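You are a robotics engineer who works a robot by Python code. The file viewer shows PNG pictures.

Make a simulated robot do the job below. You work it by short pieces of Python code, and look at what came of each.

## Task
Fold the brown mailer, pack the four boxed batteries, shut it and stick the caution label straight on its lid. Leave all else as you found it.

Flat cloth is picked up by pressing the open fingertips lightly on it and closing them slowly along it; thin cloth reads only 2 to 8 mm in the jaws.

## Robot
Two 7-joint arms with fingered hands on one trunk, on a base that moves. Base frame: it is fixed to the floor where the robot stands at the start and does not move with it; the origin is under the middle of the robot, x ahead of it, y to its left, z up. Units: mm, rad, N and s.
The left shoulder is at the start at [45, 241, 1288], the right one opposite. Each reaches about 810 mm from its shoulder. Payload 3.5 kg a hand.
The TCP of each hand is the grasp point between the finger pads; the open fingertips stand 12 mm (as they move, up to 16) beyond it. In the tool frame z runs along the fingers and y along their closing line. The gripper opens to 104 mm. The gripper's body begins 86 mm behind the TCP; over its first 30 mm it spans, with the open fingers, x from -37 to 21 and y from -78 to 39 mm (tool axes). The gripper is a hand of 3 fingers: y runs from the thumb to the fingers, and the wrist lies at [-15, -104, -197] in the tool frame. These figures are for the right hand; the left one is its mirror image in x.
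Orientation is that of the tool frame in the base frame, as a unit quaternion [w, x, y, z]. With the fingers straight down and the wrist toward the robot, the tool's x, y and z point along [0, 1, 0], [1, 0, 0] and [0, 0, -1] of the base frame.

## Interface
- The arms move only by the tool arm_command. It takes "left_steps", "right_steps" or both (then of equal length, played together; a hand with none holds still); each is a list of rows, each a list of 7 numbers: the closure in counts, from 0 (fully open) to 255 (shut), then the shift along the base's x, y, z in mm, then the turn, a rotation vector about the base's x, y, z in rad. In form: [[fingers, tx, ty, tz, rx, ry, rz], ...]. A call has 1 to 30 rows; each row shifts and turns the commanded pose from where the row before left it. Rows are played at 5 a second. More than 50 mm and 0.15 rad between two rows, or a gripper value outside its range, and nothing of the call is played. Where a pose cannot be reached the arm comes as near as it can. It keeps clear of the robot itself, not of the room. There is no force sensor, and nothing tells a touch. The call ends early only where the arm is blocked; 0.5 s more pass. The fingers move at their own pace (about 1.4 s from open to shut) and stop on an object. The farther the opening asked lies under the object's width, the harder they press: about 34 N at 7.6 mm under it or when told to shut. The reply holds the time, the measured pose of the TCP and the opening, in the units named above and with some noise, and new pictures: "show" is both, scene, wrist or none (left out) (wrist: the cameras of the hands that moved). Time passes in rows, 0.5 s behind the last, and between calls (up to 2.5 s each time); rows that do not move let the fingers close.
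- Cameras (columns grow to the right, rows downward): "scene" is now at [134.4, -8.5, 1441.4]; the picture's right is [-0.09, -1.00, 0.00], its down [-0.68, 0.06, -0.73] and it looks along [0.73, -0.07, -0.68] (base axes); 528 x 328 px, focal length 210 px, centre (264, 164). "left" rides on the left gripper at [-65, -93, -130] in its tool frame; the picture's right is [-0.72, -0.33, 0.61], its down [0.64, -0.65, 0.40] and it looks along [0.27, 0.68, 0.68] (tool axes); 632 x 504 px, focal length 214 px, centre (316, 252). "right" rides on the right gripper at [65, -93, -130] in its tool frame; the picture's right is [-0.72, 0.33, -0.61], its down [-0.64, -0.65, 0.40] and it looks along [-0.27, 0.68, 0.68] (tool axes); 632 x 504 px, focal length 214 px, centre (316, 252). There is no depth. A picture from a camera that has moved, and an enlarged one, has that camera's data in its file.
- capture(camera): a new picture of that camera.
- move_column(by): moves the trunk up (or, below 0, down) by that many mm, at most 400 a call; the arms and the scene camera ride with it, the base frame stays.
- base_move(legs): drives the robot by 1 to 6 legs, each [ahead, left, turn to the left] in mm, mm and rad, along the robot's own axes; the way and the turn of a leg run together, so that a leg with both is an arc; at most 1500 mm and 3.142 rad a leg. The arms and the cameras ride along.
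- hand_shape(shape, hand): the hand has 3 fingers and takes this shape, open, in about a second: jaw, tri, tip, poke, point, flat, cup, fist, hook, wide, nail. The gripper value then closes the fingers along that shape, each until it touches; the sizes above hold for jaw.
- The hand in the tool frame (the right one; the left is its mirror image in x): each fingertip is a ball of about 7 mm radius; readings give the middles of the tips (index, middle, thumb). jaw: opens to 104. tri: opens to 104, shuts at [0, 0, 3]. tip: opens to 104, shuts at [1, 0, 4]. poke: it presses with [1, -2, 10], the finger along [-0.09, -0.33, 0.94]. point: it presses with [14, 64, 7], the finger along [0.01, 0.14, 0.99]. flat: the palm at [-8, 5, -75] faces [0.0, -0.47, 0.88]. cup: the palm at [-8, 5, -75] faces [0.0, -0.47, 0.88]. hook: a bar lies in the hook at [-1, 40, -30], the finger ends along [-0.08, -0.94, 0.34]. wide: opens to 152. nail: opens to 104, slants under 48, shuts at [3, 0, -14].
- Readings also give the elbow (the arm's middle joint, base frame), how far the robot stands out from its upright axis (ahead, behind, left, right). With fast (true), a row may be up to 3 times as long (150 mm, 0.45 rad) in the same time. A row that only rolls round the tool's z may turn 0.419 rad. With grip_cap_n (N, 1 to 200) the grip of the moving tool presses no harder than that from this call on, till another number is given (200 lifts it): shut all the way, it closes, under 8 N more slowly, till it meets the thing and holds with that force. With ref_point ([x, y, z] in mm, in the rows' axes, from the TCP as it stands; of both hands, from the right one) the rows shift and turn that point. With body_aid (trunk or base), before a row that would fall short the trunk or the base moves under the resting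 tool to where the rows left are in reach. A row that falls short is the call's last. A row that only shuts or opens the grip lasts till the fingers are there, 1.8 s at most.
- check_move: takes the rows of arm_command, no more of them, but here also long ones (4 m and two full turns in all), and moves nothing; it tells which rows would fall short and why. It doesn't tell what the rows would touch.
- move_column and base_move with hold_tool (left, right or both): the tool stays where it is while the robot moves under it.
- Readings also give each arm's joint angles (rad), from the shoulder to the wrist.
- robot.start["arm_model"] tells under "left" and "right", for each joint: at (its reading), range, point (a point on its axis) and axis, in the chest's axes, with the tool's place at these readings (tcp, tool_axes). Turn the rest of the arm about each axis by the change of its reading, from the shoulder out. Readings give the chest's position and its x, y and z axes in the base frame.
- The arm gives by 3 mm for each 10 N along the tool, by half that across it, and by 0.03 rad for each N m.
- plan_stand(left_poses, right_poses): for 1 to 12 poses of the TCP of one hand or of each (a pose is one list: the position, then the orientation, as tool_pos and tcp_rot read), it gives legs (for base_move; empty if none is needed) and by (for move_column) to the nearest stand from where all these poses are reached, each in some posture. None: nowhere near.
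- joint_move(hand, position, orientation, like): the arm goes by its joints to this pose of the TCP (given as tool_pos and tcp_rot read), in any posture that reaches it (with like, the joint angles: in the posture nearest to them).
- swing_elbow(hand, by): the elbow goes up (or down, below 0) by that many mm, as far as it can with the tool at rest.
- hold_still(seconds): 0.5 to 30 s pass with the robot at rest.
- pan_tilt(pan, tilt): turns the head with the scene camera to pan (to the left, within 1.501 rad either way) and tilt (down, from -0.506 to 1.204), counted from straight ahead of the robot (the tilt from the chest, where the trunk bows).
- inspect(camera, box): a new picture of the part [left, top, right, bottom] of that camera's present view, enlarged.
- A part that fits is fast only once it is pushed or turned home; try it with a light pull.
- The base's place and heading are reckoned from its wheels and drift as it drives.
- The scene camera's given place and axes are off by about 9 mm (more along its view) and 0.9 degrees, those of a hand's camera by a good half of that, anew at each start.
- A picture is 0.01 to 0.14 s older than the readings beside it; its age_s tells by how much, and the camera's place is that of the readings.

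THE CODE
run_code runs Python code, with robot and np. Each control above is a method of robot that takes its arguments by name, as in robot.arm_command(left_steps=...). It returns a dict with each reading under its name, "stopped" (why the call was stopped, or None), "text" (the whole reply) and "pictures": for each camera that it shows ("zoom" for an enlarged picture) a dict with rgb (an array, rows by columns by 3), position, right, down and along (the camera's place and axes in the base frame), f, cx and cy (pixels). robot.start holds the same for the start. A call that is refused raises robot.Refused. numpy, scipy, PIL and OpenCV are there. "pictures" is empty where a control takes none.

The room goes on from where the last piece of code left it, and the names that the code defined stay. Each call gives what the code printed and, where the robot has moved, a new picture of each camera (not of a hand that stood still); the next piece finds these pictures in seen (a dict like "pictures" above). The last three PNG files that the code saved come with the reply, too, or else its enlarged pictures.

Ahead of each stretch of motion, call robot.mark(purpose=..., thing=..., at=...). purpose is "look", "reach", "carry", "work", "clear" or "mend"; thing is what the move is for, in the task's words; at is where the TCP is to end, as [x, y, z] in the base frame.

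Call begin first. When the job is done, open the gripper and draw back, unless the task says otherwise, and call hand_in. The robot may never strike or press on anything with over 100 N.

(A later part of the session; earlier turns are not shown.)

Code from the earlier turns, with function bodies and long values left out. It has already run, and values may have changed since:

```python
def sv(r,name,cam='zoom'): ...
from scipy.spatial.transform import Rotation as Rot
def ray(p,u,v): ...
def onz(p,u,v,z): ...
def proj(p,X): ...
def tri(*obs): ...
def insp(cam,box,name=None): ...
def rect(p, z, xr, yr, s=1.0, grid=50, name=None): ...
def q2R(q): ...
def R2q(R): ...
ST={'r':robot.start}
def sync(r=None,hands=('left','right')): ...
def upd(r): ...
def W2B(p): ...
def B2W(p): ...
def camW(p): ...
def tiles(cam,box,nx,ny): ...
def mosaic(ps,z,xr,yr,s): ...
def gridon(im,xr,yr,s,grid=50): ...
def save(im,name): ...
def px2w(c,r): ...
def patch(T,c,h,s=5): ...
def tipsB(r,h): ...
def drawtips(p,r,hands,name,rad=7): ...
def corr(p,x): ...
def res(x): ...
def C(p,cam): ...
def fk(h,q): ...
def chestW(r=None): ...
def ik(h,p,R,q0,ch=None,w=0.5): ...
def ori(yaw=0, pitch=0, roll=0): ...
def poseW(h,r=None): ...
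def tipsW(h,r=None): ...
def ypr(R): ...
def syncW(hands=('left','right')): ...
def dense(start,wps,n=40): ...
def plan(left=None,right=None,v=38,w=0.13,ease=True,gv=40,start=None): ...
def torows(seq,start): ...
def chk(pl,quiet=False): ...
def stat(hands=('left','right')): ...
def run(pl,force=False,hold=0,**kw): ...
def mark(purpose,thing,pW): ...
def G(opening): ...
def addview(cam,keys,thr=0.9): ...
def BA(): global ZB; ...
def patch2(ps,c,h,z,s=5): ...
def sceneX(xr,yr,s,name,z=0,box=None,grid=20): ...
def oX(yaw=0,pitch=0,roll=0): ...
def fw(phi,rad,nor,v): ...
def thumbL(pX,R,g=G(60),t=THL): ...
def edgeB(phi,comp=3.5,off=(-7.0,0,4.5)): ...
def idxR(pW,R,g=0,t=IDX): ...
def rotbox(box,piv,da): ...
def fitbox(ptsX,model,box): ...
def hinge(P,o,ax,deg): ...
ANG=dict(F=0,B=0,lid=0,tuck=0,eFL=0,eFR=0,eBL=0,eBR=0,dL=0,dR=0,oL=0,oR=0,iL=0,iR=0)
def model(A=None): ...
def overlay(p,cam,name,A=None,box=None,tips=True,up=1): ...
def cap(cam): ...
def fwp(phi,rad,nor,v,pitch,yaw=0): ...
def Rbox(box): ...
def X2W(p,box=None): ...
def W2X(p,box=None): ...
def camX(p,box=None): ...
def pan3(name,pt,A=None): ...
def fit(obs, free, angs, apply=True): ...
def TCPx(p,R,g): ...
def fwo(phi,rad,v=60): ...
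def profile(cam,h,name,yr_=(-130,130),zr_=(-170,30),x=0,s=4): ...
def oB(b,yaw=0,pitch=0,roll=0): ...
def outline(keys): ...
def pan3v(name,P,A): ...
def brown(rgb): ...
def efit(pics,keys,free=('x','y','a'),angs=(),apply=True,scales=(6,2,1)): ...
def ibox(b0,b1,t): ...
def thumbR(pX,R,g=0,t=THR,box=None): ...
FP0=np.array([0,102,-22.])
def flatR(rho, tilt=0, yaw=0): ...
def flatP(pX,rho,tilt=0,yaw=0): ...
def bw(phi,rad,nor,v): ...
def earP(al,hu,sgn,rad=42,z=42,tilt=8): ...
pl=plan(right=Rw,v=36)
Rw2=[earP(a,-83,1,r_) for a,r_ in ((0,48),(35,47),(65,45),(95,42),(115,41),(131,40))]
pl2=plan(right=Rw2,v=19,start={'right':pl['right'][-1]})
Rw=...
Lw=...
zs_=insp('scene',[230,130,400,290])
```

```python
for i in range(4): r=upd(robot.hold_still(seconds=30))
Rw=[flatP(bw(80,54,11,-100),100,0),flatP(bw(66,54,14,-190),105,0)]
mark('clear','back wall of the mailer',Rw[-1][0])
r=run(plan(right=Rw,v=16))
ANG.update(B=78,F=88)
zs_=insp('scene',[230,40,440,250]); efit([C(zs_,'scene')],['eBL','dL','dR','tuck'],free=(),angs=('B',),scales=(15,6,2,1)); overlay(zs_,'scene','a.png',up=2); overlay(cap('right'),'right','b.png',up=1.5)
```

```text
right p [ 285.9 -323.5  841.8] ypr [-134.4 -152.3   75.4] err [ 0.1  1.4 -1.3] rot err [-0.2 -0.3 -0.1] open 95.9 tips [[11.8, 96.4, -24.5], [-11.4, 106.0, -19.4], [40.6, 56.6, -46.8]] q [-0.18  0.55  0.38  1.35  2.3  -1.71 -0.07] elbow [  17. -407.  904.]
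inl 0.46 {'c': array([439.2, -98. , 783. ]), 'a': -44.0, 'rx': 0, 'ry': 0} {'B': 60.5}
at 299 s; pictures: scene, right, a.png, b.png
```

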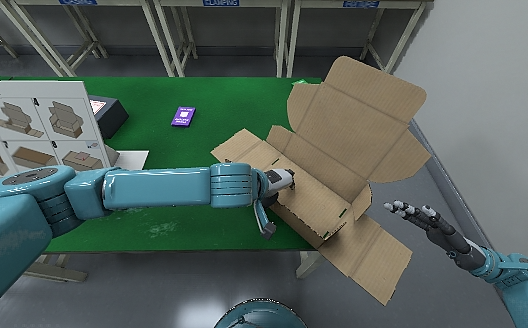

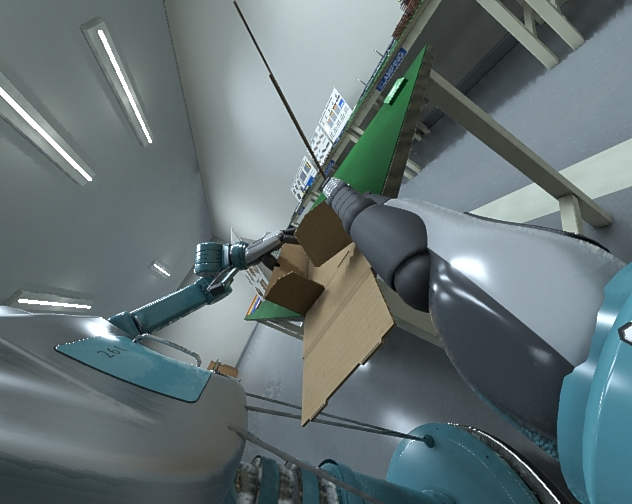

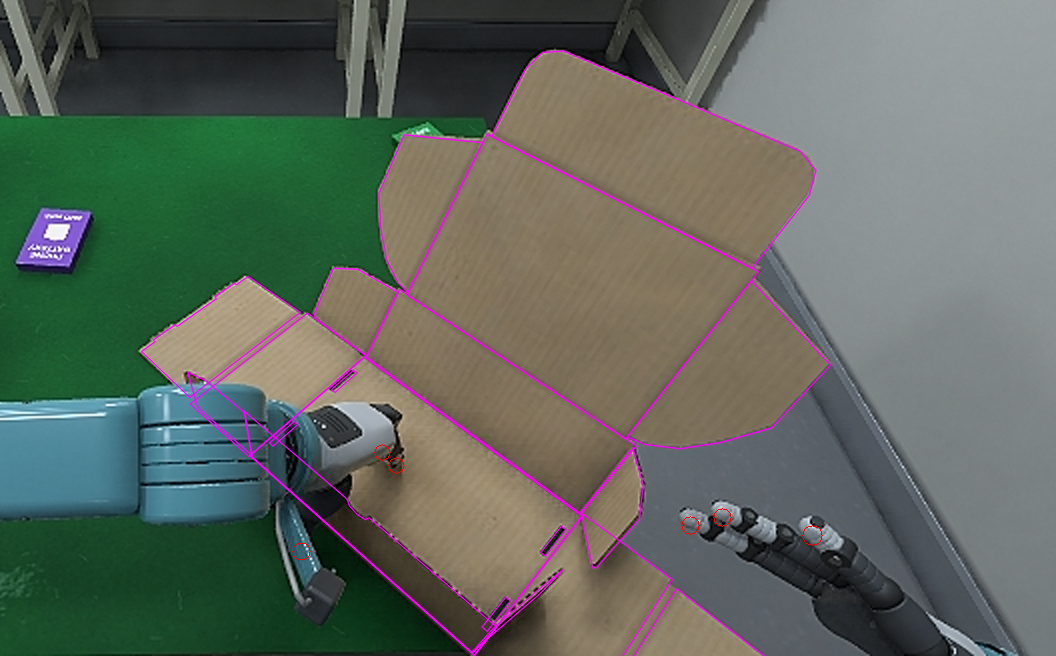

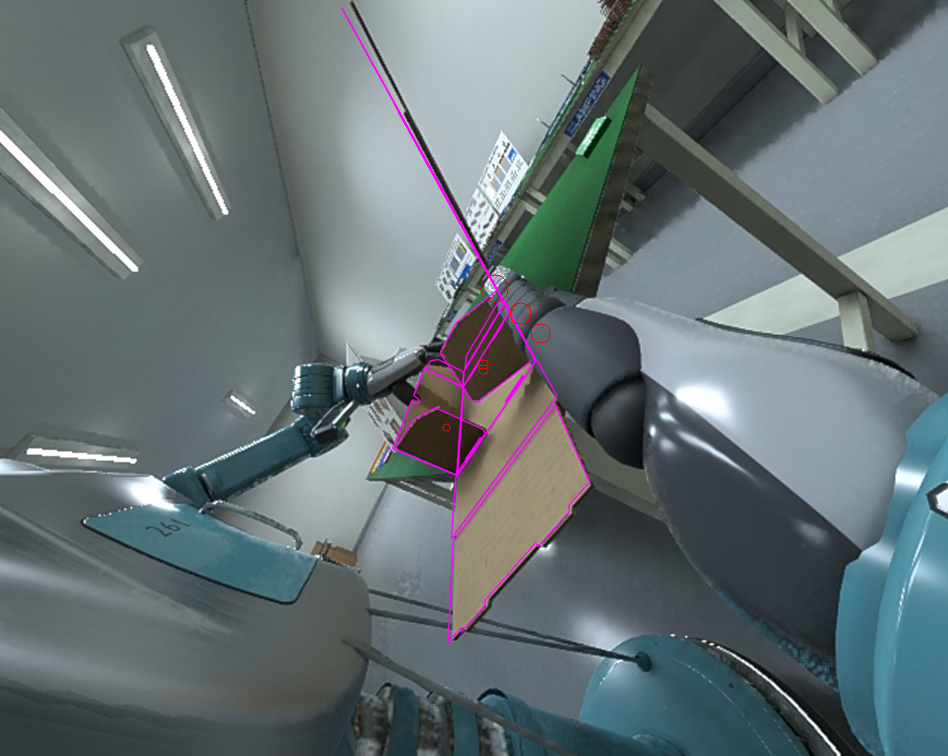

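```python
ANG.update(B=60)
c,A=chestW(); qL=np.array(ST['r']['left_joint angles']); qR=np.array(ST['r']['right_joint angles'])
def seg_board(pts):
    # distance of upper arm, forearm from the board (thin plate, right edge at v=335)
    P=np.concatenate([np.linspace(pts[1],pts[3],8),np.linspace(pts[3],pts[5],10)])
    e0=np.array([391,335,781.]); d=np.array([127,0,275.]); L=np.linalg.norm(d); d/=L
    t=np.clip((P-e0)@d,0,L); Q=e0+np.outer(t,d); Q[:,1]=np.clip(P[:,1],335,780)
    return np.linalg.norm(P-Q,axis=1).min()
def chest_at(dz,du=0,dv=0):
    b=np.radians(np.interp(dz,[-140,0],[10.2,4.05])); return np.array([np.interp(dz,[-140,0],[60,22])+du,-1+dv,1289+dz]),Rot.from_euler('y',b).as_matrix()
def tests(B2):
    T=[]
    T.append(('L pinch','left',X2W((-84,60,42),B2),oB(B2,0,8)))
    T.append(('R straddle','right',X2W((-56,-70,8),B2),oB(B2,20,0)))
    for n,tip,yaw,pit in [('L earB0',(120,175,38),-75,5),('L earB1',(48,92,42),-80,5),('L earF0',(-100,170,42),-80,5),('L earF1',(-50,92,42),-80,5),('L press',(0,100,70),-90,18)]:
        R=oB(B2,yaw,pit); T.append((n,'left',X2W(tip,B2)-R.apply(FP0),R))
    for h,s in (('right',-1),('left',1)):
        for n,tip,pit in [('V00',(-55 if s>0 else 0,255,-15),45),('V0',(0,222,88),45),('V1',(0,116,101),50),('V2',(0,106,28),0)]:
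            R=oB(B2,-s*90,pit); T.append((h[0].upper()+' '+n,h,X2W((tip[0],s*tip[1],tip[2]),B2)-R.apply([0,37,4]),R))
    return T
B2={'c':np.array([400.,-105,783]),'a':13.}
for dz,du,dv in ((-140,0,0),(-140,0,-100),(-90,0,-100),(-140,-30,-100)):
    print(dz,du,dv)
    for n,h,p,R in tests(B2):
        q,e,pts=ik(h,p,R,qL if h=='left' else np.array([0.2,0.5,-0.2,1.7,1.2,-1.2,-0.8]),chest_at(dz,du,dv)); print('  ',n,round(e,1),q.round(2),pts[3].round(0),pts[5].round(0),round(seg_board(pts)) if h=='left' else '')
```

```text
-140 0 0
   L pinch 0.0 [ 0.27 -0.21 -1.29  2.   -0.85 -2.01  1.06] [115. 150. 858.] [ 174.  -80. 1006.] 341
   R straddle 0.0 [-0.04  0.32 -0.09  2.43  0.48 -1.51 -0.18] [  46. -333.  859.] [ 282. -255.  988.] 
   L earB0 0.0 [ 1.14  1.11 -1.44  2.03  1.29 -0.6  -0.22] [ 212.  498. 1058.] [387. 295. 978.] 95
   L earB1 0.0 [ 1.28  0.91 -1.65  2.17  0.9  -0.65  0.25] [ 263.  461. 1049.] [354. 205. 982.] 160
   L earF0 28.2 [ 0.21  1.19 -0.9   2.51  0.75 -0.68 -0.05] [ 101.  511. 1012.] [219. 263. 958.] 241
   L earF1 0.0 [ 1.12  0.91 -1.69  2.46  0.46 -0.85  0.59] [ 246.  460. 1020.] [258. 183. 982.] 219
   L press 0.0 [ 1.64  0.93 -2.2   2.18  0.47 -0.11  0.62] [ 275.  468. 1107.] [336. 240. 956.] 153
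   R V00 52.0 [ 1.04  0.65 -0.76  0.2   2.09 -1.99 -2.33] [ 285. -407.  997.] [ 475. -560.  859.] 
   R V0 6.3 [ 1.26  0.78 -1.55  0.44  2.86 -2.01 -2.17] [ 288. -432. 1035.] [ 512. -551.  918.] 
   R V1 0.0 [ 0.65  0.49 -0.01  1.1   1.97 -2.01 -1.56] [ 225. -384.  921.] [ 496. -453.  905.] 
   R V2 0.0 [ 0.63  0.66 -0.32  1.71  1.43 -1.77 -1.26] [ 211. -419.  938.] [ 470. -343. 1012.] 
   L V00 0.0 [ 0.7   1.21 -1.64  1.84  0.25  0.73  0.31] [ 145.  511. 1029.] [249. 371. 810.] 145
   L V0 0.0 [ 1.03  1.31 -1.65  2.07  0.16  0.55  0.67] [ 159.  523. 1074.] [310. 351. 913.] 129
   L V1 0.0 [ 0.93  1.   -1.5   2.05  0.25  0.33  0.59] [ 209.  478. 1010.] [334. 250. 905.] 134
   L V2 0.0 [ 1.29  0.7  -1.55  2.16  1.03 -0.89  0.15] [ 303.  413. 1036.] [ 359.  140. 1012.] 166
-140 0 -100
   L pinch 0.0 [ 0.22  0.08 -1.2   2.35 -0.81 -2.01  0.97] [102. 136. 843.] [ 174.  -80. 1006.] 357
   R straddle 0.0 [ 0.04  0.09 -0.41  2.38  0.11 -1.58 -0.11] [  65. -357.  843.] [ 282. -255.  988.] 
   L earB0 0.0 [ 0.86  1.3  -1.11  1.91  1.74 -0.66 -0.79] [ 157.  423. 1071.] [387. 295. 978.] 95
   L earB1 0.0 [ 1.13  1.21 -1.48  2.16  1.33 -0.57 -0.31] [ 189.  412. 1071.] [354. 205. 982.] 175
   L earF0 6.2 [ 0.58  1.67 -1.38  2.51  0.95 -0.24 -0.23] [  84.  442. 1149.] [197. 253. 976.] 271
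   L earF1 0.0 [ 1.16  1.32 -1.74  2.47  0.73 -0.53  0.21] [ 162.  425. 1085.] [258. 183. 982.] 252
   L press 0.0 [ 0.51  1.24 -0.88  2.12  1.84 -0.6  -1.05] [ 136.  417. 1039.] [336. 240. 956.] 156
   R V00 18.7 [ 1.01  0.45 -0.31  0.2   1.68 -2.   -2.25] [ 302. -465.  981.] [ 507. -580.  828.] 
   R V0 0.0 [ 0.76  0.49 -0.08  0.97  1.87 -2.01 -1.63] [ 250. -483.  938.] [ 519. -554.  913.] 
   R V1 0.0 [ 0.57  0.32 -0.05  1.32  1.87 -1.84 -1.44] [ 217. -435.  892.] [ 496. -453.  905.] 
   R V2 0.0 [ 0.69  0.47 -0.47  1.77  1.29 -1.72 -1.06] [ 237. -467.  919.] [ 470. -343. 1012.] 
   L V00 0.0 [ 0.77  1.32 -1.73  1.62  0.21  1.05  0.38] [ 133.  425. 1059.] [249. 371. 810.] 145
   L V0 0.0 [ 1.04  1.46 -1.66  1.88  0.09  0.9   0.75] [ 124.  436. 1104.] [310. 351. 913.] 129
   L V1 0.0 [ 1.01  1.24 -1.59  1.98  0.21  0.64  0.66] [ 171.  416. 1061.] [334. 250. 905.] 134
   L V2 0.0 [ 1.2   1.04 -1.45  2.22  1.26 -0.82 -0.21] [ 233.  385. 1056.] [ 359.  140. 1012.] 204
-90 0 -100
   L pinch 0.0 [ 0.41  0.23 -1.37  2.22 -0.53 -2.01  1.35] [152. 181. 909.] [ 174.  -80. 1006.] 311
   R straddle 0.0 [-0.05  0.07 -0.37  2.21  0.12 -1.38 -0.18] [  37. -353.  895.] [ 282. -255.  988.] 
   L earB0 0.0 [ 0.64  1.15 -0.96  1.74  1.7  -0.68 -0.9 ] [ 150.  405. 1077.] [387. 295. 978.] 95
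   L earB1 0.0 [ 1.04  1.12 -1.54  1.99  1.34 -0.48 -0.41] [ 190.  399. 1100.] [354. 205. 982.] 176
   L earF0 0.0 [ 0.98  1.51 -1.89  2.37  0.64 -0.23  0.02] [  93.  439. 1160.] [192. 247. 982.] 279
   L earF1 0.0 [ 1.17  1.21 -1.91  2.3   0.57 -0.41  0.32] [ 175.  412. 1119.] [258. 183. 982.] 253
   L press 0.0 [ 0.26  1.02 -0.65  1.94  1.74 -0.74 -1.15] [ 110.  388. 1029.] [336. 240. 956.] 156
   R V00 44.9 [ 0.93  0.45 -0.55  0.2   1.89 -1.85 -2.32] [ 281. -460. 1019.] [ 480. -570.  855.] 
   R V0 0.0 [ 0.88  0.46 -0.26  0.53  1.8  -2.01 -1.95] [ 272. -468. 1014.] [ 519. -554.  913.] 
   R V1 0.0 [ 0.6   0.28 -0.06  1.05  1.77 -1.88 -1.65] [ 221. -422.  949.] [ 496. -453.  905.] 
   R V2 0.0 [ 0.63  0.44 -0.5   1.61  1.23 -1.63 -1.21] [ 220. -457.  962.] [ 470. -343. 1012.] 
   L V00 0.0 [ 0.67  1.15 -1.7   1.37  0.22  1.14  0.37] [ 139.  403. 1065.] [249. 371. 810.] 145
   L V0 0.0 [ 0.96  1.32 -1.7   1.69  0.14  0.95  0.65] [ 139.  424. 1122.] [310. 351. 913.] 129
   L V1 0.0 [ 0.91  1.12 -1.6   1.78  0.22  0.73  0.6 ] [ 175.  398. 1082.] [334. 250. 905.] 134
   L V2 0.0 [ 1.14  0.98 -1.56  2.07  1.24 -0.7  -0.29] [ 228.  374. 1092.] [ 359.  140. 1012.] 212
-140 -30 -100
   L pinch 0.0 [ 0.31  0.08 -1.15  2.31 -0.69 -2.01  1.  ] [102. 139. 847.] [ 174.  -80. 1006.] 356
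   R straddle 0.0 [ 0.15  0.1  -0.4   2.29  0.17 -1.57 -0.09] [  67. -360.  844.] [ 282. -255.  988.] 
   L earB0 0.0 [ 0.8   1.19 -0.96  1.79  1.71 -0.77 -0.81] [ 142.  410. 1046.] [387. 295. 978.] 95
   L earB1 0.0 [ 1.07  1.14 -1.35  2.05  1.42 -0.65 -0.41] [ 170.  403. 1056.] [354. 205. 982.] 176
   L earF0 0.0 [ 0.96  1.61 -1.64  2.49  1.06 -0.34 -0.28] [  59.  442. 1133.] [192. 247. 982.] 279
   L earF1 0.0 [ 1.22  1.27 -1.72  2.38  0.89 -0.53  0.1 ] [ 148.  419. 1083.] [258. 183. 982.] 254
   L press 0.0 [ 0.45  1.1  -0.69  2.02  1.77 -0.76 -1.02] [ 112.  400. 1004.] [336. 240. 956.] 156
   R V00 34.1 [ 1.05  0.46 -0.47  0.2   1.83 -1.93 -2.23] [ 278. -463.  988.] [ 489. -575.  842.] 
   R V0 0.0 [ 0.94  0.49 -0.23  0.69  1.87 -2.01 -1.76] [ 256. -477.  969.] [ 519. -554.  913.] 
   R V1 0.0 [ 0.69  0.29 -0.05  1.14  1.82 -1.87 -1.49] [ 217. -426.  908.] [ 496. -453.  905.] 
   R V2 0.0 [ 0.77  0.43 -0.48  1.62  1.28 -1.73 -1.13] [ 228. -454.  928.] [ 470. -343. 1012.] 
   L V00 0.0 [ 0.82  1.28 -1.7   1.56  0.19  1.06  0.46] [ 115.  420. 1051.] [249. 371. 810.] 145
   L V0 0.0 [ 1.09  1.39 -1.65  1.79  0.08  0.92  0.81] [ 112.  431. 1094.] [310. 351. 913.] 129
   L V1 0.0 [ 1.07  1.18 -1.6   1.88  0.19  0.67  0.74] [ 159.  408. 1056.] [334. 250. 905.] 134
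   L V2 0.0 [ 1.16  0.98 -1.36  2.11  1.34 -0.87 -0.31] [ 212.  375. 1045.] [ 359.  140. 1012.] 211
at 299 s; pictures: none, as the robot has not moved
```

```python
def sw(th,rad,nor,u,s=-1):
    f=np.radians(th); return np.array([u,s*(120.5+rad*np.cos(f)+nor*np.sin(f)),-1+rad*np.sin(f)-nor*np.cos(f)])
def flatS(th,rad,nor,u,tilt): 
    R=flatR(0,tilt); return (X2W(sw(th,rad,nor,u))-R.apply([0,107,-19.]),R,0)
Rw=[flatP((130,-215,35),70,-5),flatP((140,-228,-5),30,-15),flatP((125,-222,-26),0,-22),flatS(0,64,22,56,-22)]
Lw=[TCPx((-58,26,13),oX(0,0),0),TCPx((-68,25,14),oX(0,0),0),TCPx((-77,24,12),oX(0,0),0),TCPx((-77,24,5),oX(0,0),0)]
mark('reach','right side wall of the mailer',Rw[-1][0])
r=run(plan(left=Lw,right=Rw,v=34,w=0.145)); print(W2X(tipsW('right')))
ANG.update(F=78)
zs_=insp('scene',[230,130,420,310]); overlay(zs_,'scene','a.png',up=2); overlay(cap('right'),'right','b.png',up=1.5); overlay(cap('left'),'left','c.png',up=1.5)
```

```text
left p [402.3 -26.2 793.7] ypr [-44.2   1.3   0. ] err [1.8 1.  5.7] rot err [-0.9 -1.  -0.2] open 102.3 tips [[-6.3, 56.9, 3.4], [11.2, 59.0, 3.4], [0.0, -60.0, 1.5]] q [ 1.14  0.43 -1.52  2.06  0.47 -1.2   0.9 ] elbow [315. 335. 983.]
right p [ 314.1 -308.2  666.5] ypr [45.8 50.  -0.4] err [0.4 0.5 0.7] rot err [-0.3 -0.2 -0.2] open 95.9 tips [[11.8, 96.4, -24.5], [-11.4, 106.0, -19.4], [40.6, 56.6, -46.8]] q [-0.18  0.19  0.58  1.27  1.95 -1.48 -2.05] elbow [  -2. -316.  864.]
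[[  43.824 -194.815  -26.993]
 [  67.038 -184.829  -22.778]
 [  14.953 -237.371  -43.311]]
at 304 s; pictures: scene, right, left, a.png, b.png, c.png
```

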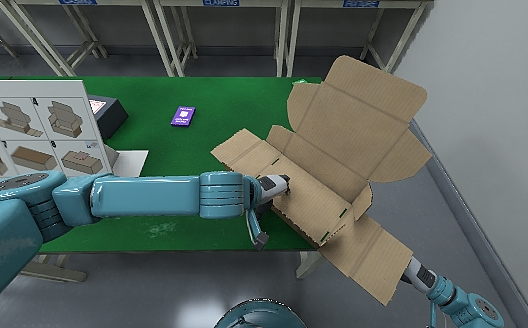

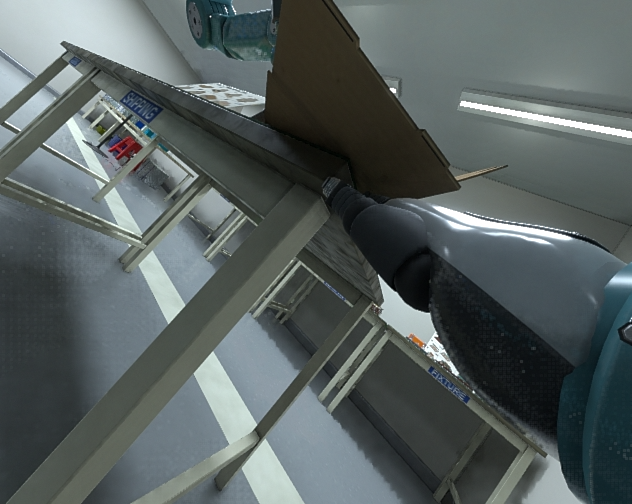

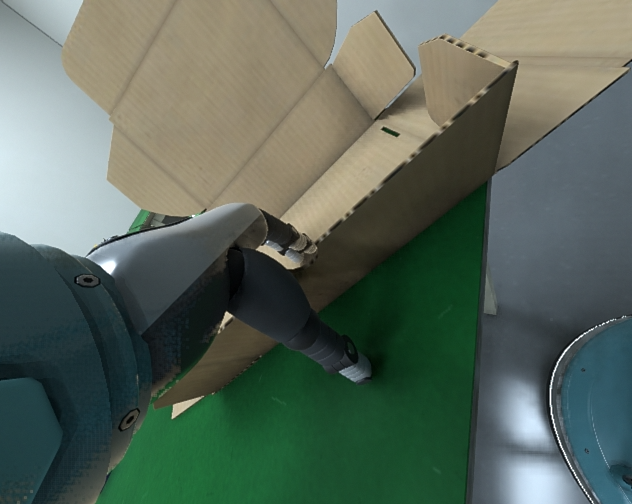

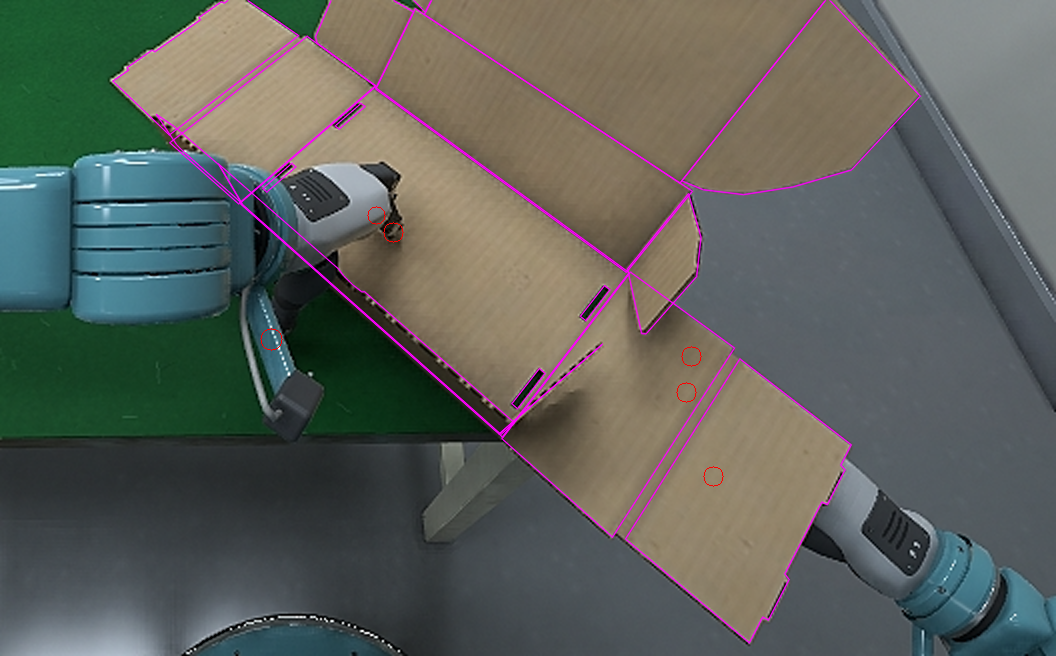

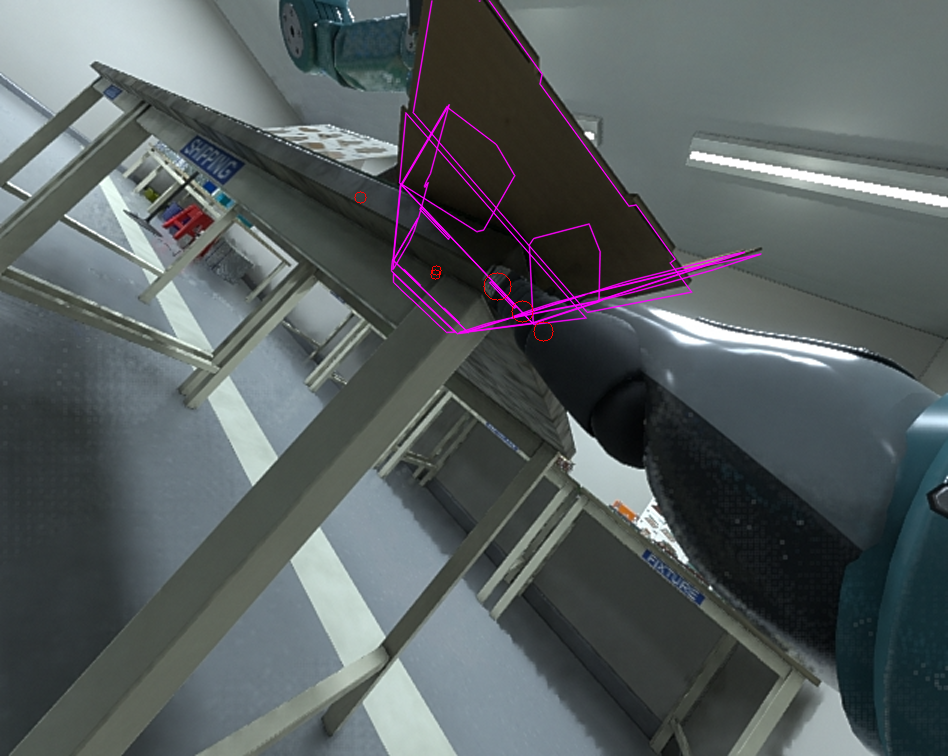

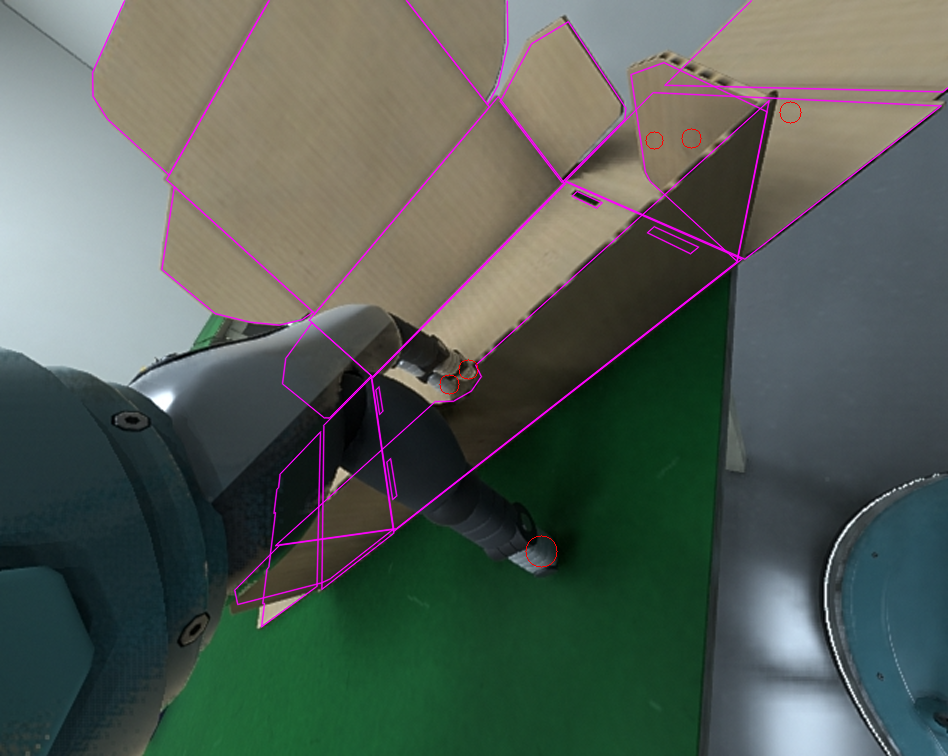

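```python
Rw=[flatS(3,64,10,56,-22),flatS(25,63,9,54,-17),flatS(50,61,9,48,-8),flatS(72,59,9,42,0),flatS(90,58,9,38,4)]
mark('work','right side wall of the mailer: fold up',Rw[-1][0])
r=run(plan(right=Rw,v=17),hold=2); stat(['left'])
ANG.update(F=77,oR=88,eBR=90,eFR=90)
zs_=insp('scene',[230,130,420,310]); overlay(zs_,'scene','a.png',up=2); overlay(cap('left'),'left','b.png',up=1.5)
```

```text
right p [ 313.7 -281.1  778.3] ypr [45.8 24.2  0.1] err [-0.3  1.2 -0.8] rot err [ 0.2 -0.1 -0.2] open 95.9 tips [[11.8, 96.4, -24.5], [-10.1, 107.5, -20.7], [40.6, 56.6, -46.8]] q [-0.5   0.38  0.48  2.2   1.51 -1.08 -1.15] elbow [ -72. -365.  914.]
left p [402.2 -26.  794. ] ypr [-44.    1.4   0.1] err [1.7 1.3 6. ] rot err [-0.9 -1.1 -0. ] open 103.0 tips [[-6.3, 56.9, 3.4], [11.2, 59.6, 3.6], [0.0, -60.0, 1.5]] q [ 1.14  0.43 -1.52  2.06  0.47 -1.2   0.9 ] elbow [316. 338. 979.]
at 307 s; pictures: scene, right, a.png, b.png
```

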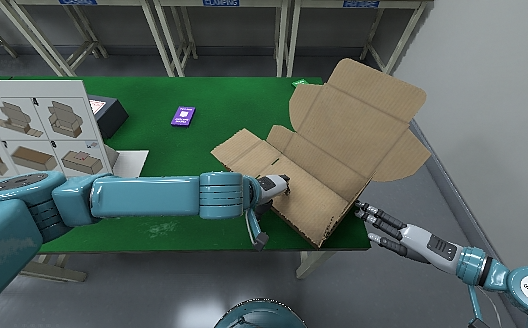

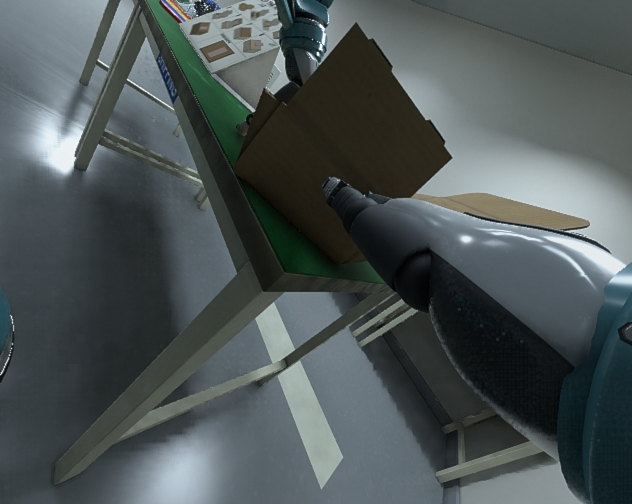

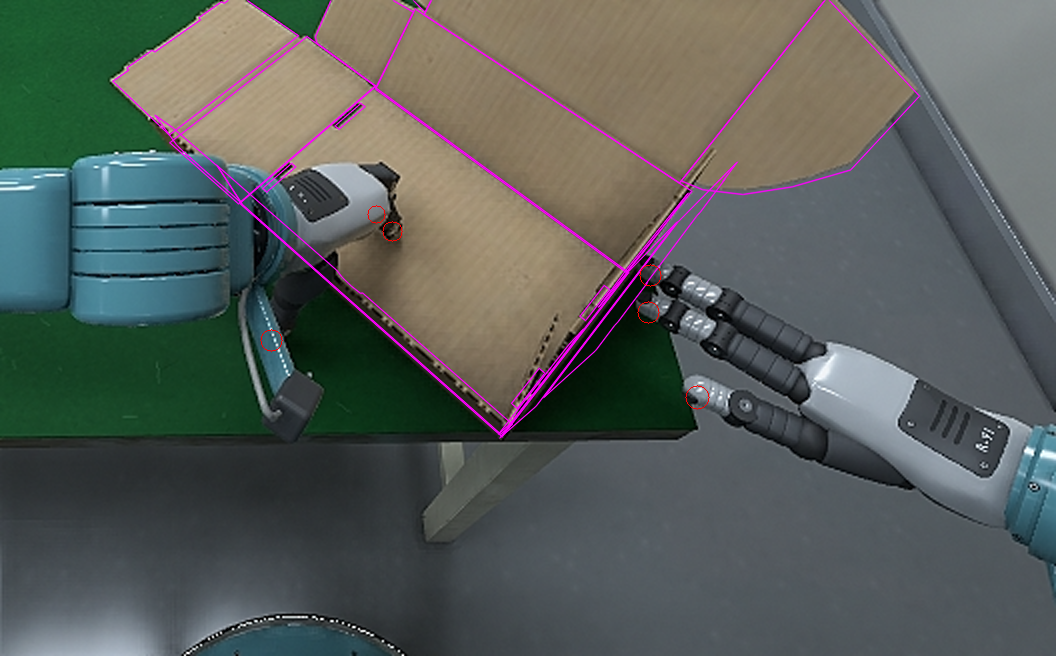

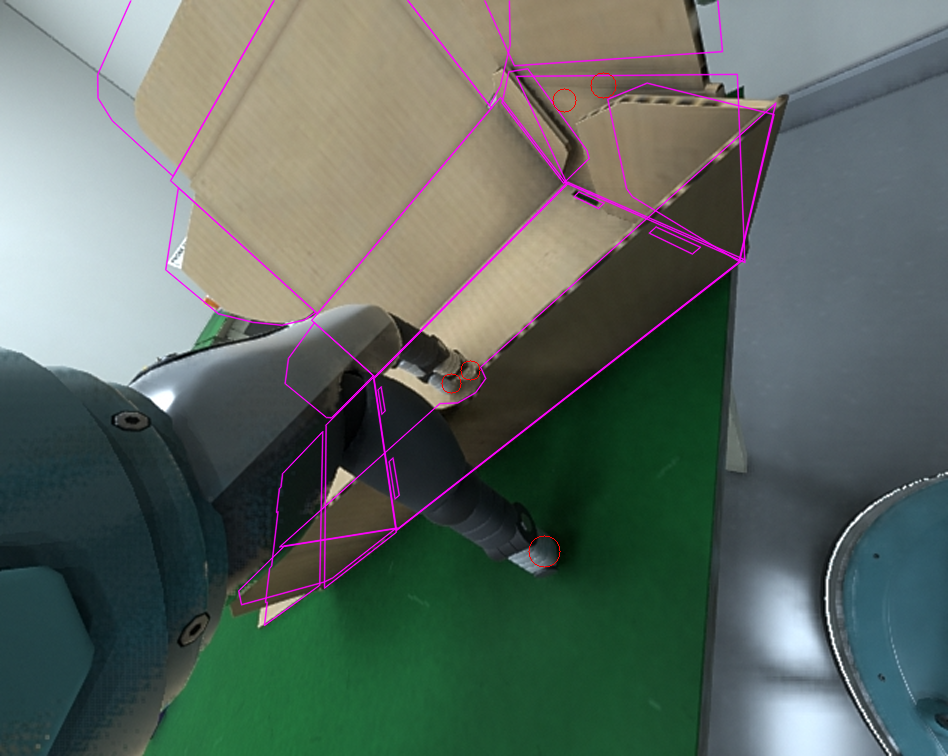

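```python
Rw=[flatS(62,64,12,30,6),flatP((0,-245,60),0,20)]
Lw=[TCPx((-77,24,7),oX(0,0),0),TCPx((-80,40,36),oX(0,3),0)]
mark('clear','right side wall of the mailer',Rw[-1][0])
r=run(plan(left=Lw,right=Rw,v=26))
r=upd(robot.hand_shape(shape='jaw',hand='right'))
mark('reach','front wall of the mailer',X2W((-56,-70,30)))
r=upd(robot.base_move(legs=[[-50,-100,0]],hold_tool='both')); print(r['robot x, y, heading'],B2W(r['chest position'])); stat()
ANG.update(oR=45,eBR=65,eFR=80,B=60)
zs_=insp('scene',[170,60,400,290]); efit([C(zs_,'scene')],['iL','oL','eBL','dL','dR','tuck'],free=('x','y','a'),angs=('B',),scales=(10,4,2,1)); overlay(zs_,'scene','a.png',up=2); overlay(cap('right'),'right','b.png',up=1.5)
```

```text
left p [409.  -13.1 818.9] ypr [-44.    3.   -0.4] err [-0.4  0.6 -0.1] rot err [-0.2  0.3 -0. ] open 103.0 tips [[-6.3, 56.9, 3.4], [11.2, 59.6, 3.6], [0.0, -60.0, 1.5]] q [ 1.18  0.49 -1.48  2.13  0.52 -1.19  0.9 ] elbow [320. 357. 998.]
right p [ 201.2 -344.5  806.6] ypr [46.1  7.9 -0.3] err [ 0.2  0.2 -0.4] rot err [-0.2 -0.2  0.1] open 95.9 tips [[11.8, 96.4, -24.5], [-12.2, 107.1, -19.8], [40.6, 56.6, -46.8]] q [-0.88  0.37  0.84  2.41  1.57 -1.21 -1.12] elbow [-149. -369.  997.]
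[154.0, -612.2, 0.222] [  40.619  -40.946 1148.3  ]
left p [409.7 -10.8 817. ] ypr [-43.9   3.   -0.4] err [ 0.3  2.9 -2. ] rot err [-0.2  0.3  0.1] open 103.0 tips [[-6.3, 56.9, 3.4], [11.2, 59.6, 3.6], [0.0, -60.0, 1.5]] q [ 1.19  0.63 -1.46  2.13  0.6  -1.09  0.81] elbow [ 283.  354. 1011.]
right p [ 202.2 -342.4  806.2] ypr [46.1  7.8 -0.3] err [ 1.2  2.3 -0.8] rot err [-0.3 -0.1  0.1] open 97.5 tips [[5.8, 58.7, 2.7], [-11.1, 58.3, 4.0], [0.3, -59.2, 1.6]] q [-0.82  0.39  0.7   2.5   1.4  -1.17 -0.96] elbow [-156. -412.  979.]
inl 0.5 {'c': array([438.717, -98.128, 783.   ]), 'a': -43.527779996137454, 'rx': 0, 'ry': 0} {'B': 54.7}
at 315 s; pictures: scene, right, left, a.png, b.png
```

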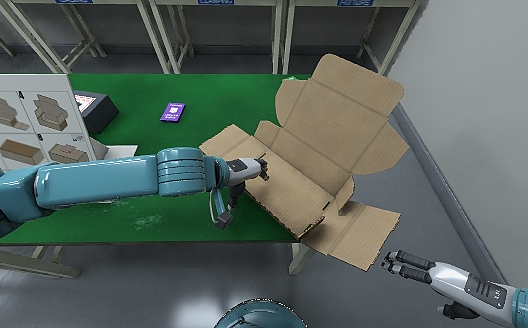

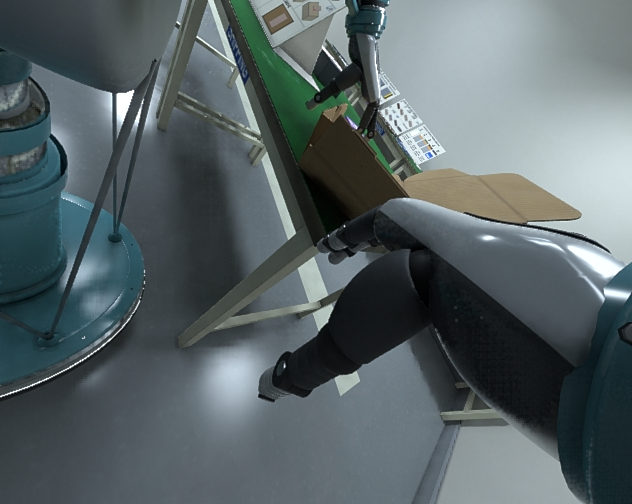

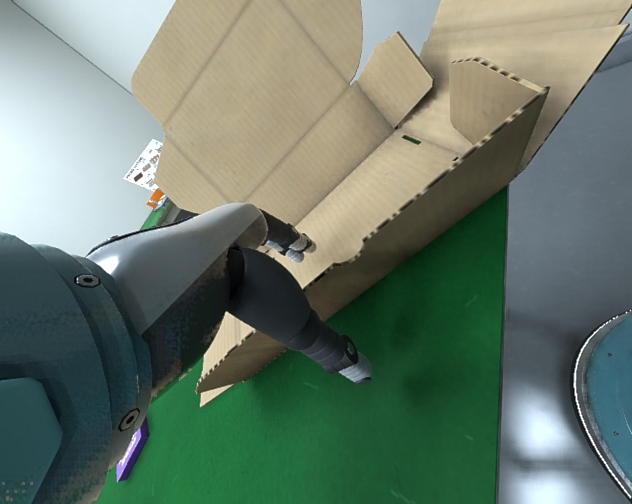

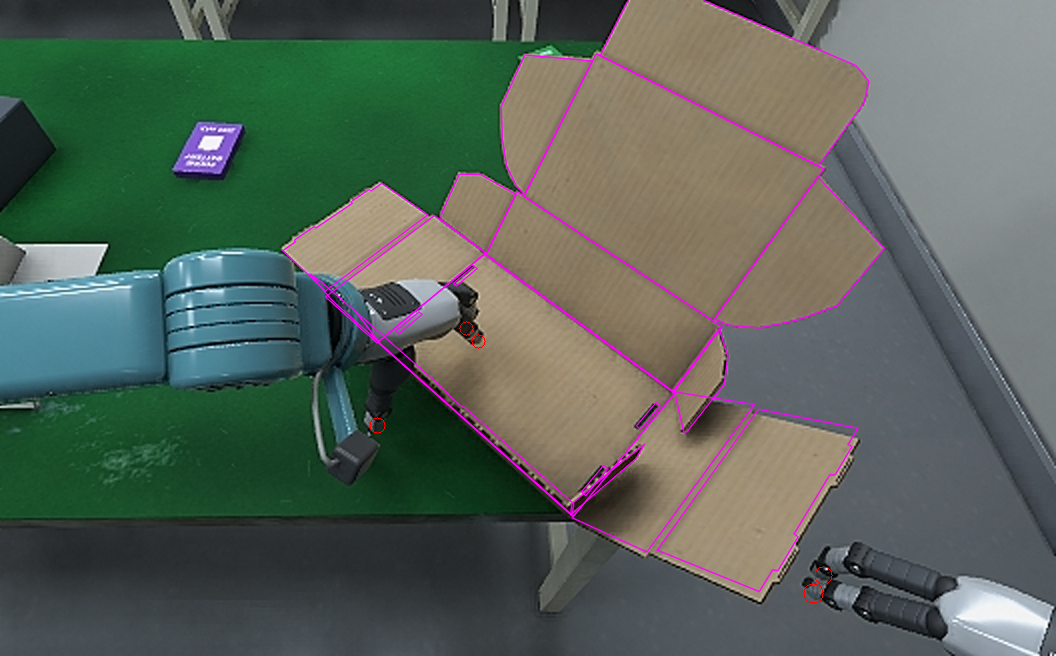

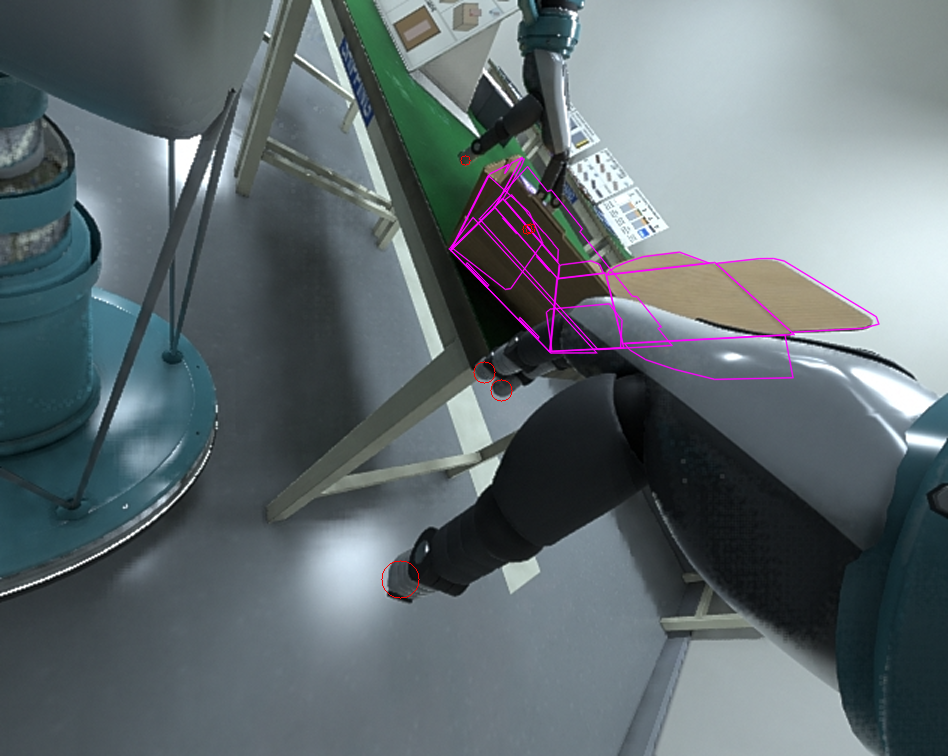

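```python
ANG.update(oR=41,eFR=85)
mark('reach','front wall of the mailer',X2W((-60,-70,30)))
r=upd(robot.move_column(by=70,hold_tool='left')); syncW(); stat(); print(B2W(r['chest position']))
RS=oX(22)
Rw=[TCPx((-5,-290,140),oX(80,4),0),TCPx((-45,-170,140),oX(50,0),0),TCPx((-64,-76,105),RS,0),TCPx((-66,-74,30),RS,0)]
Lw=[TCPx((-82,50,38),oX(0,5),0),TCPx((-84,64,40),oX(0,8),0),TCPx((-86,70,40),oX(0,10),G(70)),TCPx((-87,70,40),oX(0,10),G(40))]
pl=plan(left=Lw,right=Rw,v=40); chk(pl)
```

```text
left p [408.6 -11.6 818.2] ypr [-44.1   3.   -0.3] err [0. 0. 0.] rot err [0. 0. 0.] open 103.0 tips [[-6.3, 56.9, 3.4], [11.2, 59.6, 3.6], [0.0, -60.0, 1.5]] q [ 1.05  0.58 -1.53  1.91  0.51 -0.9   0.77] elbow [ 255.  343. 1057.]
right p [ 202.2 -342.6  876.1] ypr [46.1  7.8 -0.2] err [0. 0. 0.] rot err [0. 0. 0.] open 97.5 tips [[5.8, 58.7, 2.7], [-11.1, 58.3, 4.0], [0.3, -59.2, 1.6]] q [-0.92  0.58  0.64  2.48  1.39 -1.   -0.84] elbow [-157. -460. 1070.]
[  19.158  -40.159 1217.8  ]
check: right hand would fall short: row 1, 2, 3, 4, 5, 6, 7, 8, 9, 10 (row 1: joint 4 at its end (1 is at the shoulder); short by 8.0 mm and 0.017 rad; another posture of the arm reaches the last pose; with body_aid the robot looks for a place from which the rows are in reach)
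left fingertips at the last pose, as now bent (base frame): [[624.0, -499.0, 830.0], [634.0, -485.0, 829.0], [527.0, -435.0, 811.0]]
right fingertips at the last pose, as now bent (base frame): [[580.0, -603.0, 811.0], [577.0, -620.0, 810.0], [462.0, -591.0, 813.0]]
at 319 s; pictures: scene, right
```

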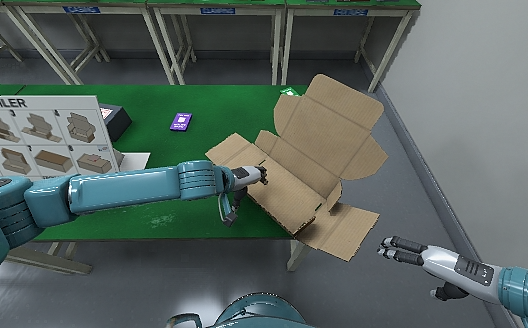

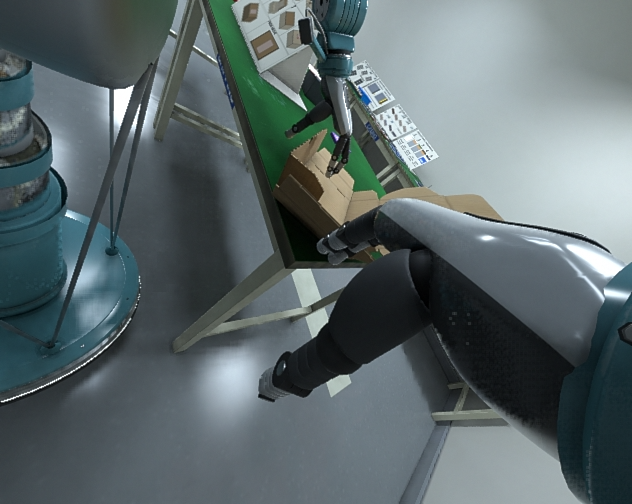

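```python
r=upd(robot.base_move(legs=[[-45,-62,0]],hold_tool='left')); syncW(); stat(); print(r['robot x, y, heading'],B2W(r['chest position']))
zs_=insp('scene',[160,60,400,270]); efit([C(zs_,'scene')],['iL','oL','eBL','dL','dR','tuck'],free=('x','y','a'),angs=('B',),scales=(10,4,2,1)); overlay(zs_,'scene','a.png',up=2)
RS=oX(22)
Rw=[TCPx((25,-310,125),oX(86,4),0),TCPx((5,-215,128),oX(64,0),0),TCPx((-40,-120,112),oX(40,0),0),TCPx((-64,-78,88),RS,0),TCPx((-66,-74,30),RS,0)]
Lw=[TCPx((-82,50,38),oX(0,5),0),TCPx((-84,64,40),oX(0,8),0),TCPx((-86,70,40),oX(0,10),G(70)),TCPx((-87,70,40),oX(0,10),G(40))]
pl=plan(left=Lw,right=Rw,v=40); chk(pl)
for p,R,g in pl['right']: print(W2X(p+R.apply([[0,58,4],[0,-59,2]])).round(0).tolist())
```

```text
left p [408.4 -11.4 818.5] ypr [-44.    3.   -0.5] err [0. 0. 0.] rot err [0. 0. 0.] open 103.0 tips [[-6.3, 56.9, 3.4], [11.2, 59.6, 3.6], [0.0, -60.0, 1.5]] q [ 1.13  0.71 -1.54  1.8   0.72 -0.72  0.57] elbow [ 201.  312. 1086.]
right p [ 155.2 -404.   876.7] ypr [46.1  7.9 -0.3] err [0. 0. 0.] rot err [0. 0. 0.] open 97.5 tips [[5.8, 58.7, 2.7], [-11.1, 58.3, 4.0], [0.3, -59.2, 1.6]] q [-0.92  0.58  0.64  2.48  1.39 -1.   -0.84] elbow [-205. -522. 1071.]
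[121.3, -689.1, 0.221] [ -26.981 -102.672 1217.3  ]
inl 0.41 {'c': array([438.181, -97.254, 783.   ]), 'a': -43.50629796337161, 'rx': 0, 'ry': 0} {'B': 54.0}
check: right hand would fall short: row 2, 3, 4, 5, 6, 7, 8, 9, 10, 11, 12 (row 2: joint 4 at its end (1 is at the shoulder); short by 25.0 mm and 0.017 rad; another posture of the arm reaches the last pose; with body_aid the robot looks for a place from which the rows are in reach)
left fingertips at the last pose, as now bent (base frame): [[623.0, -498.0, 830.0], [633.0, -485.0, 829.0], [527.0, -434.0, 810.0]]
right fingertips at the last pose, as now bent (base frame): [[581.0, -603.0, 810.0], [578.0, -620.0, 809.0], [463.0, -592.0, 812.0]]
[[12.0, -343.0, 104.0], [10.0, -459.0, 91.0]]
[[22.0, -308.0, 115.0], [18.0, -425.0, 104.0]]
[[28.0, -273.0, 123.0], [21.0, -389.0, 115.0]]
[[31.0, -239.0, 125.0], [17.0, -355.0, 120.0]]
[[34.0, -210.0, 125.0], [6.0, -324.0, 123.0]]
[[33.0, -183.0, 125.0], [-9.0, -292.0, 125.0]]
[[29.0, -157.0, 124.0], [-25.0, -261.0, 126.0]]
[[22.0, -131.0, 121.0], [-44.0, -227.0, 123.0]]
[[13.0, -105.0, 115.0], [-64.0, -192.0, 117.0]]
[[6.0, -85.0, 109.0], [-82.0, -163.0, 111.0]]
[[-2.0, -70.0, 102.0], [-98.0, -136.0, 104.0]]
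[[-9.0, -58.0, 93.0], [-112.0, -112.0, 95.0]]
[[-11.0, -55.0, 79.0], [-119.0, -99.0, 81.0]]
[[-12.0, -53.0, 45.0], [-121.0, -96.0, 47.0]]
[[-12.0, -52.0, 26.0], [-121.0, -96.0, 28.0]]
at 326 s; pictures: scene, right, a.png
```

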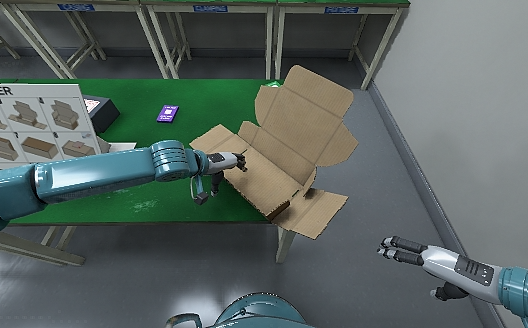

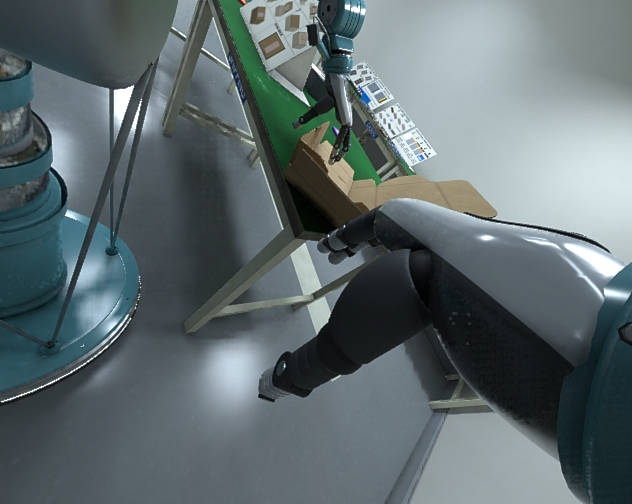

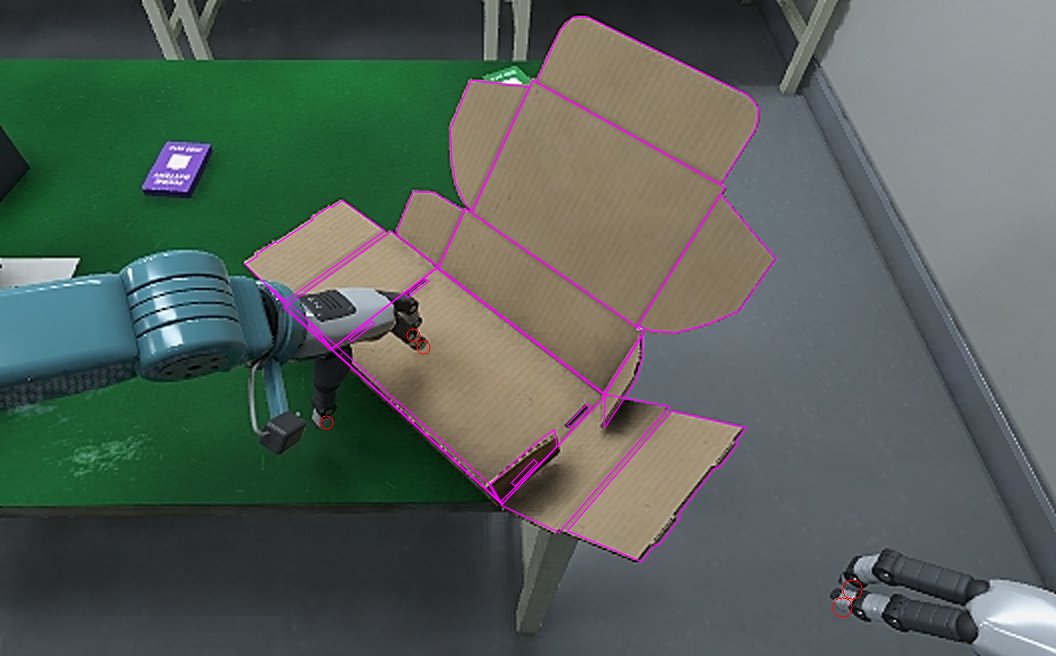

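```python
Rw=[TCPx((85,-360,112),oX(88,5),0),TCPx((48,-235,126),oX(72,0),0),TCPx((-25,-128,114),oX(44,0),0),TCPx((-63,-78,88),RS,0),TCPx((-66,-74,30),RS,0)]
Lw=[TCPx((-82,50,38),oX(0,5),0),TCPx((-84,64,40),oX(0,8),0),TCPx((-86,70,40),oX(0,10),G(80)),TCPx((-87,70,40),oX(0,10),G(40))]
pl=plan(left=Lw,right=Rw,v=42)
pl['left']+=[(pl['left'][-1][0],pl['left'][-1][1],255)]; pl['right']+=[pl['right'][-1]]
r=run(pl,grip_cap_n=20,hold=1)
if r:
    print(W2X(tipsW('left')),W2X(tipsW('right')))
    overlay(insp('scene',[180,120,370,250]),'scene','a.png',up=2)
```

```text
left p [425.2  12.8 822. ] ypr [-43.5  10.    0.1] err [ 1.9 -0.6 -1. ] rot err [ 0.1 -0.1 -0. ] open 0.2 tips [[-6.9, 4.4, 4.2], [10.3, 5.3, 2.6], [-0.6, -8.6, 3.0]] q [ 1.07  0.81 -1.5   1.8   0.64 -0.55  0.56] elbow [ 181.  337. 1084.]
right p [ 340.6 -106.3  812.9] ypr [-21.1  -0.1  -0.1] err [ 1.2 -0.8 -0.1] rot err [-0.1  0.1  0.4] open 97.5 tips [[5.8, 58.7, 2.7], [-11.1, 58.3, 4.0], [0.3, -59.2, 1.6]] q [ 0.42 -0.02 -0.98  1.77 -0.4  -1.79  1.23] elbow [  98. -313.  933.]
[[-80.134  63.948  35.61 ]
 [-79.521  81.144  37.38 ]
 [-93.144  70.254  34.555]] [[ -12.483  -46.03    27.114]
 [  -6.415  -61.81    25.84 ]
 [-119.394  -96.035   28.377]]
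at 335 s; pictures: scene, right, left, a.png
```

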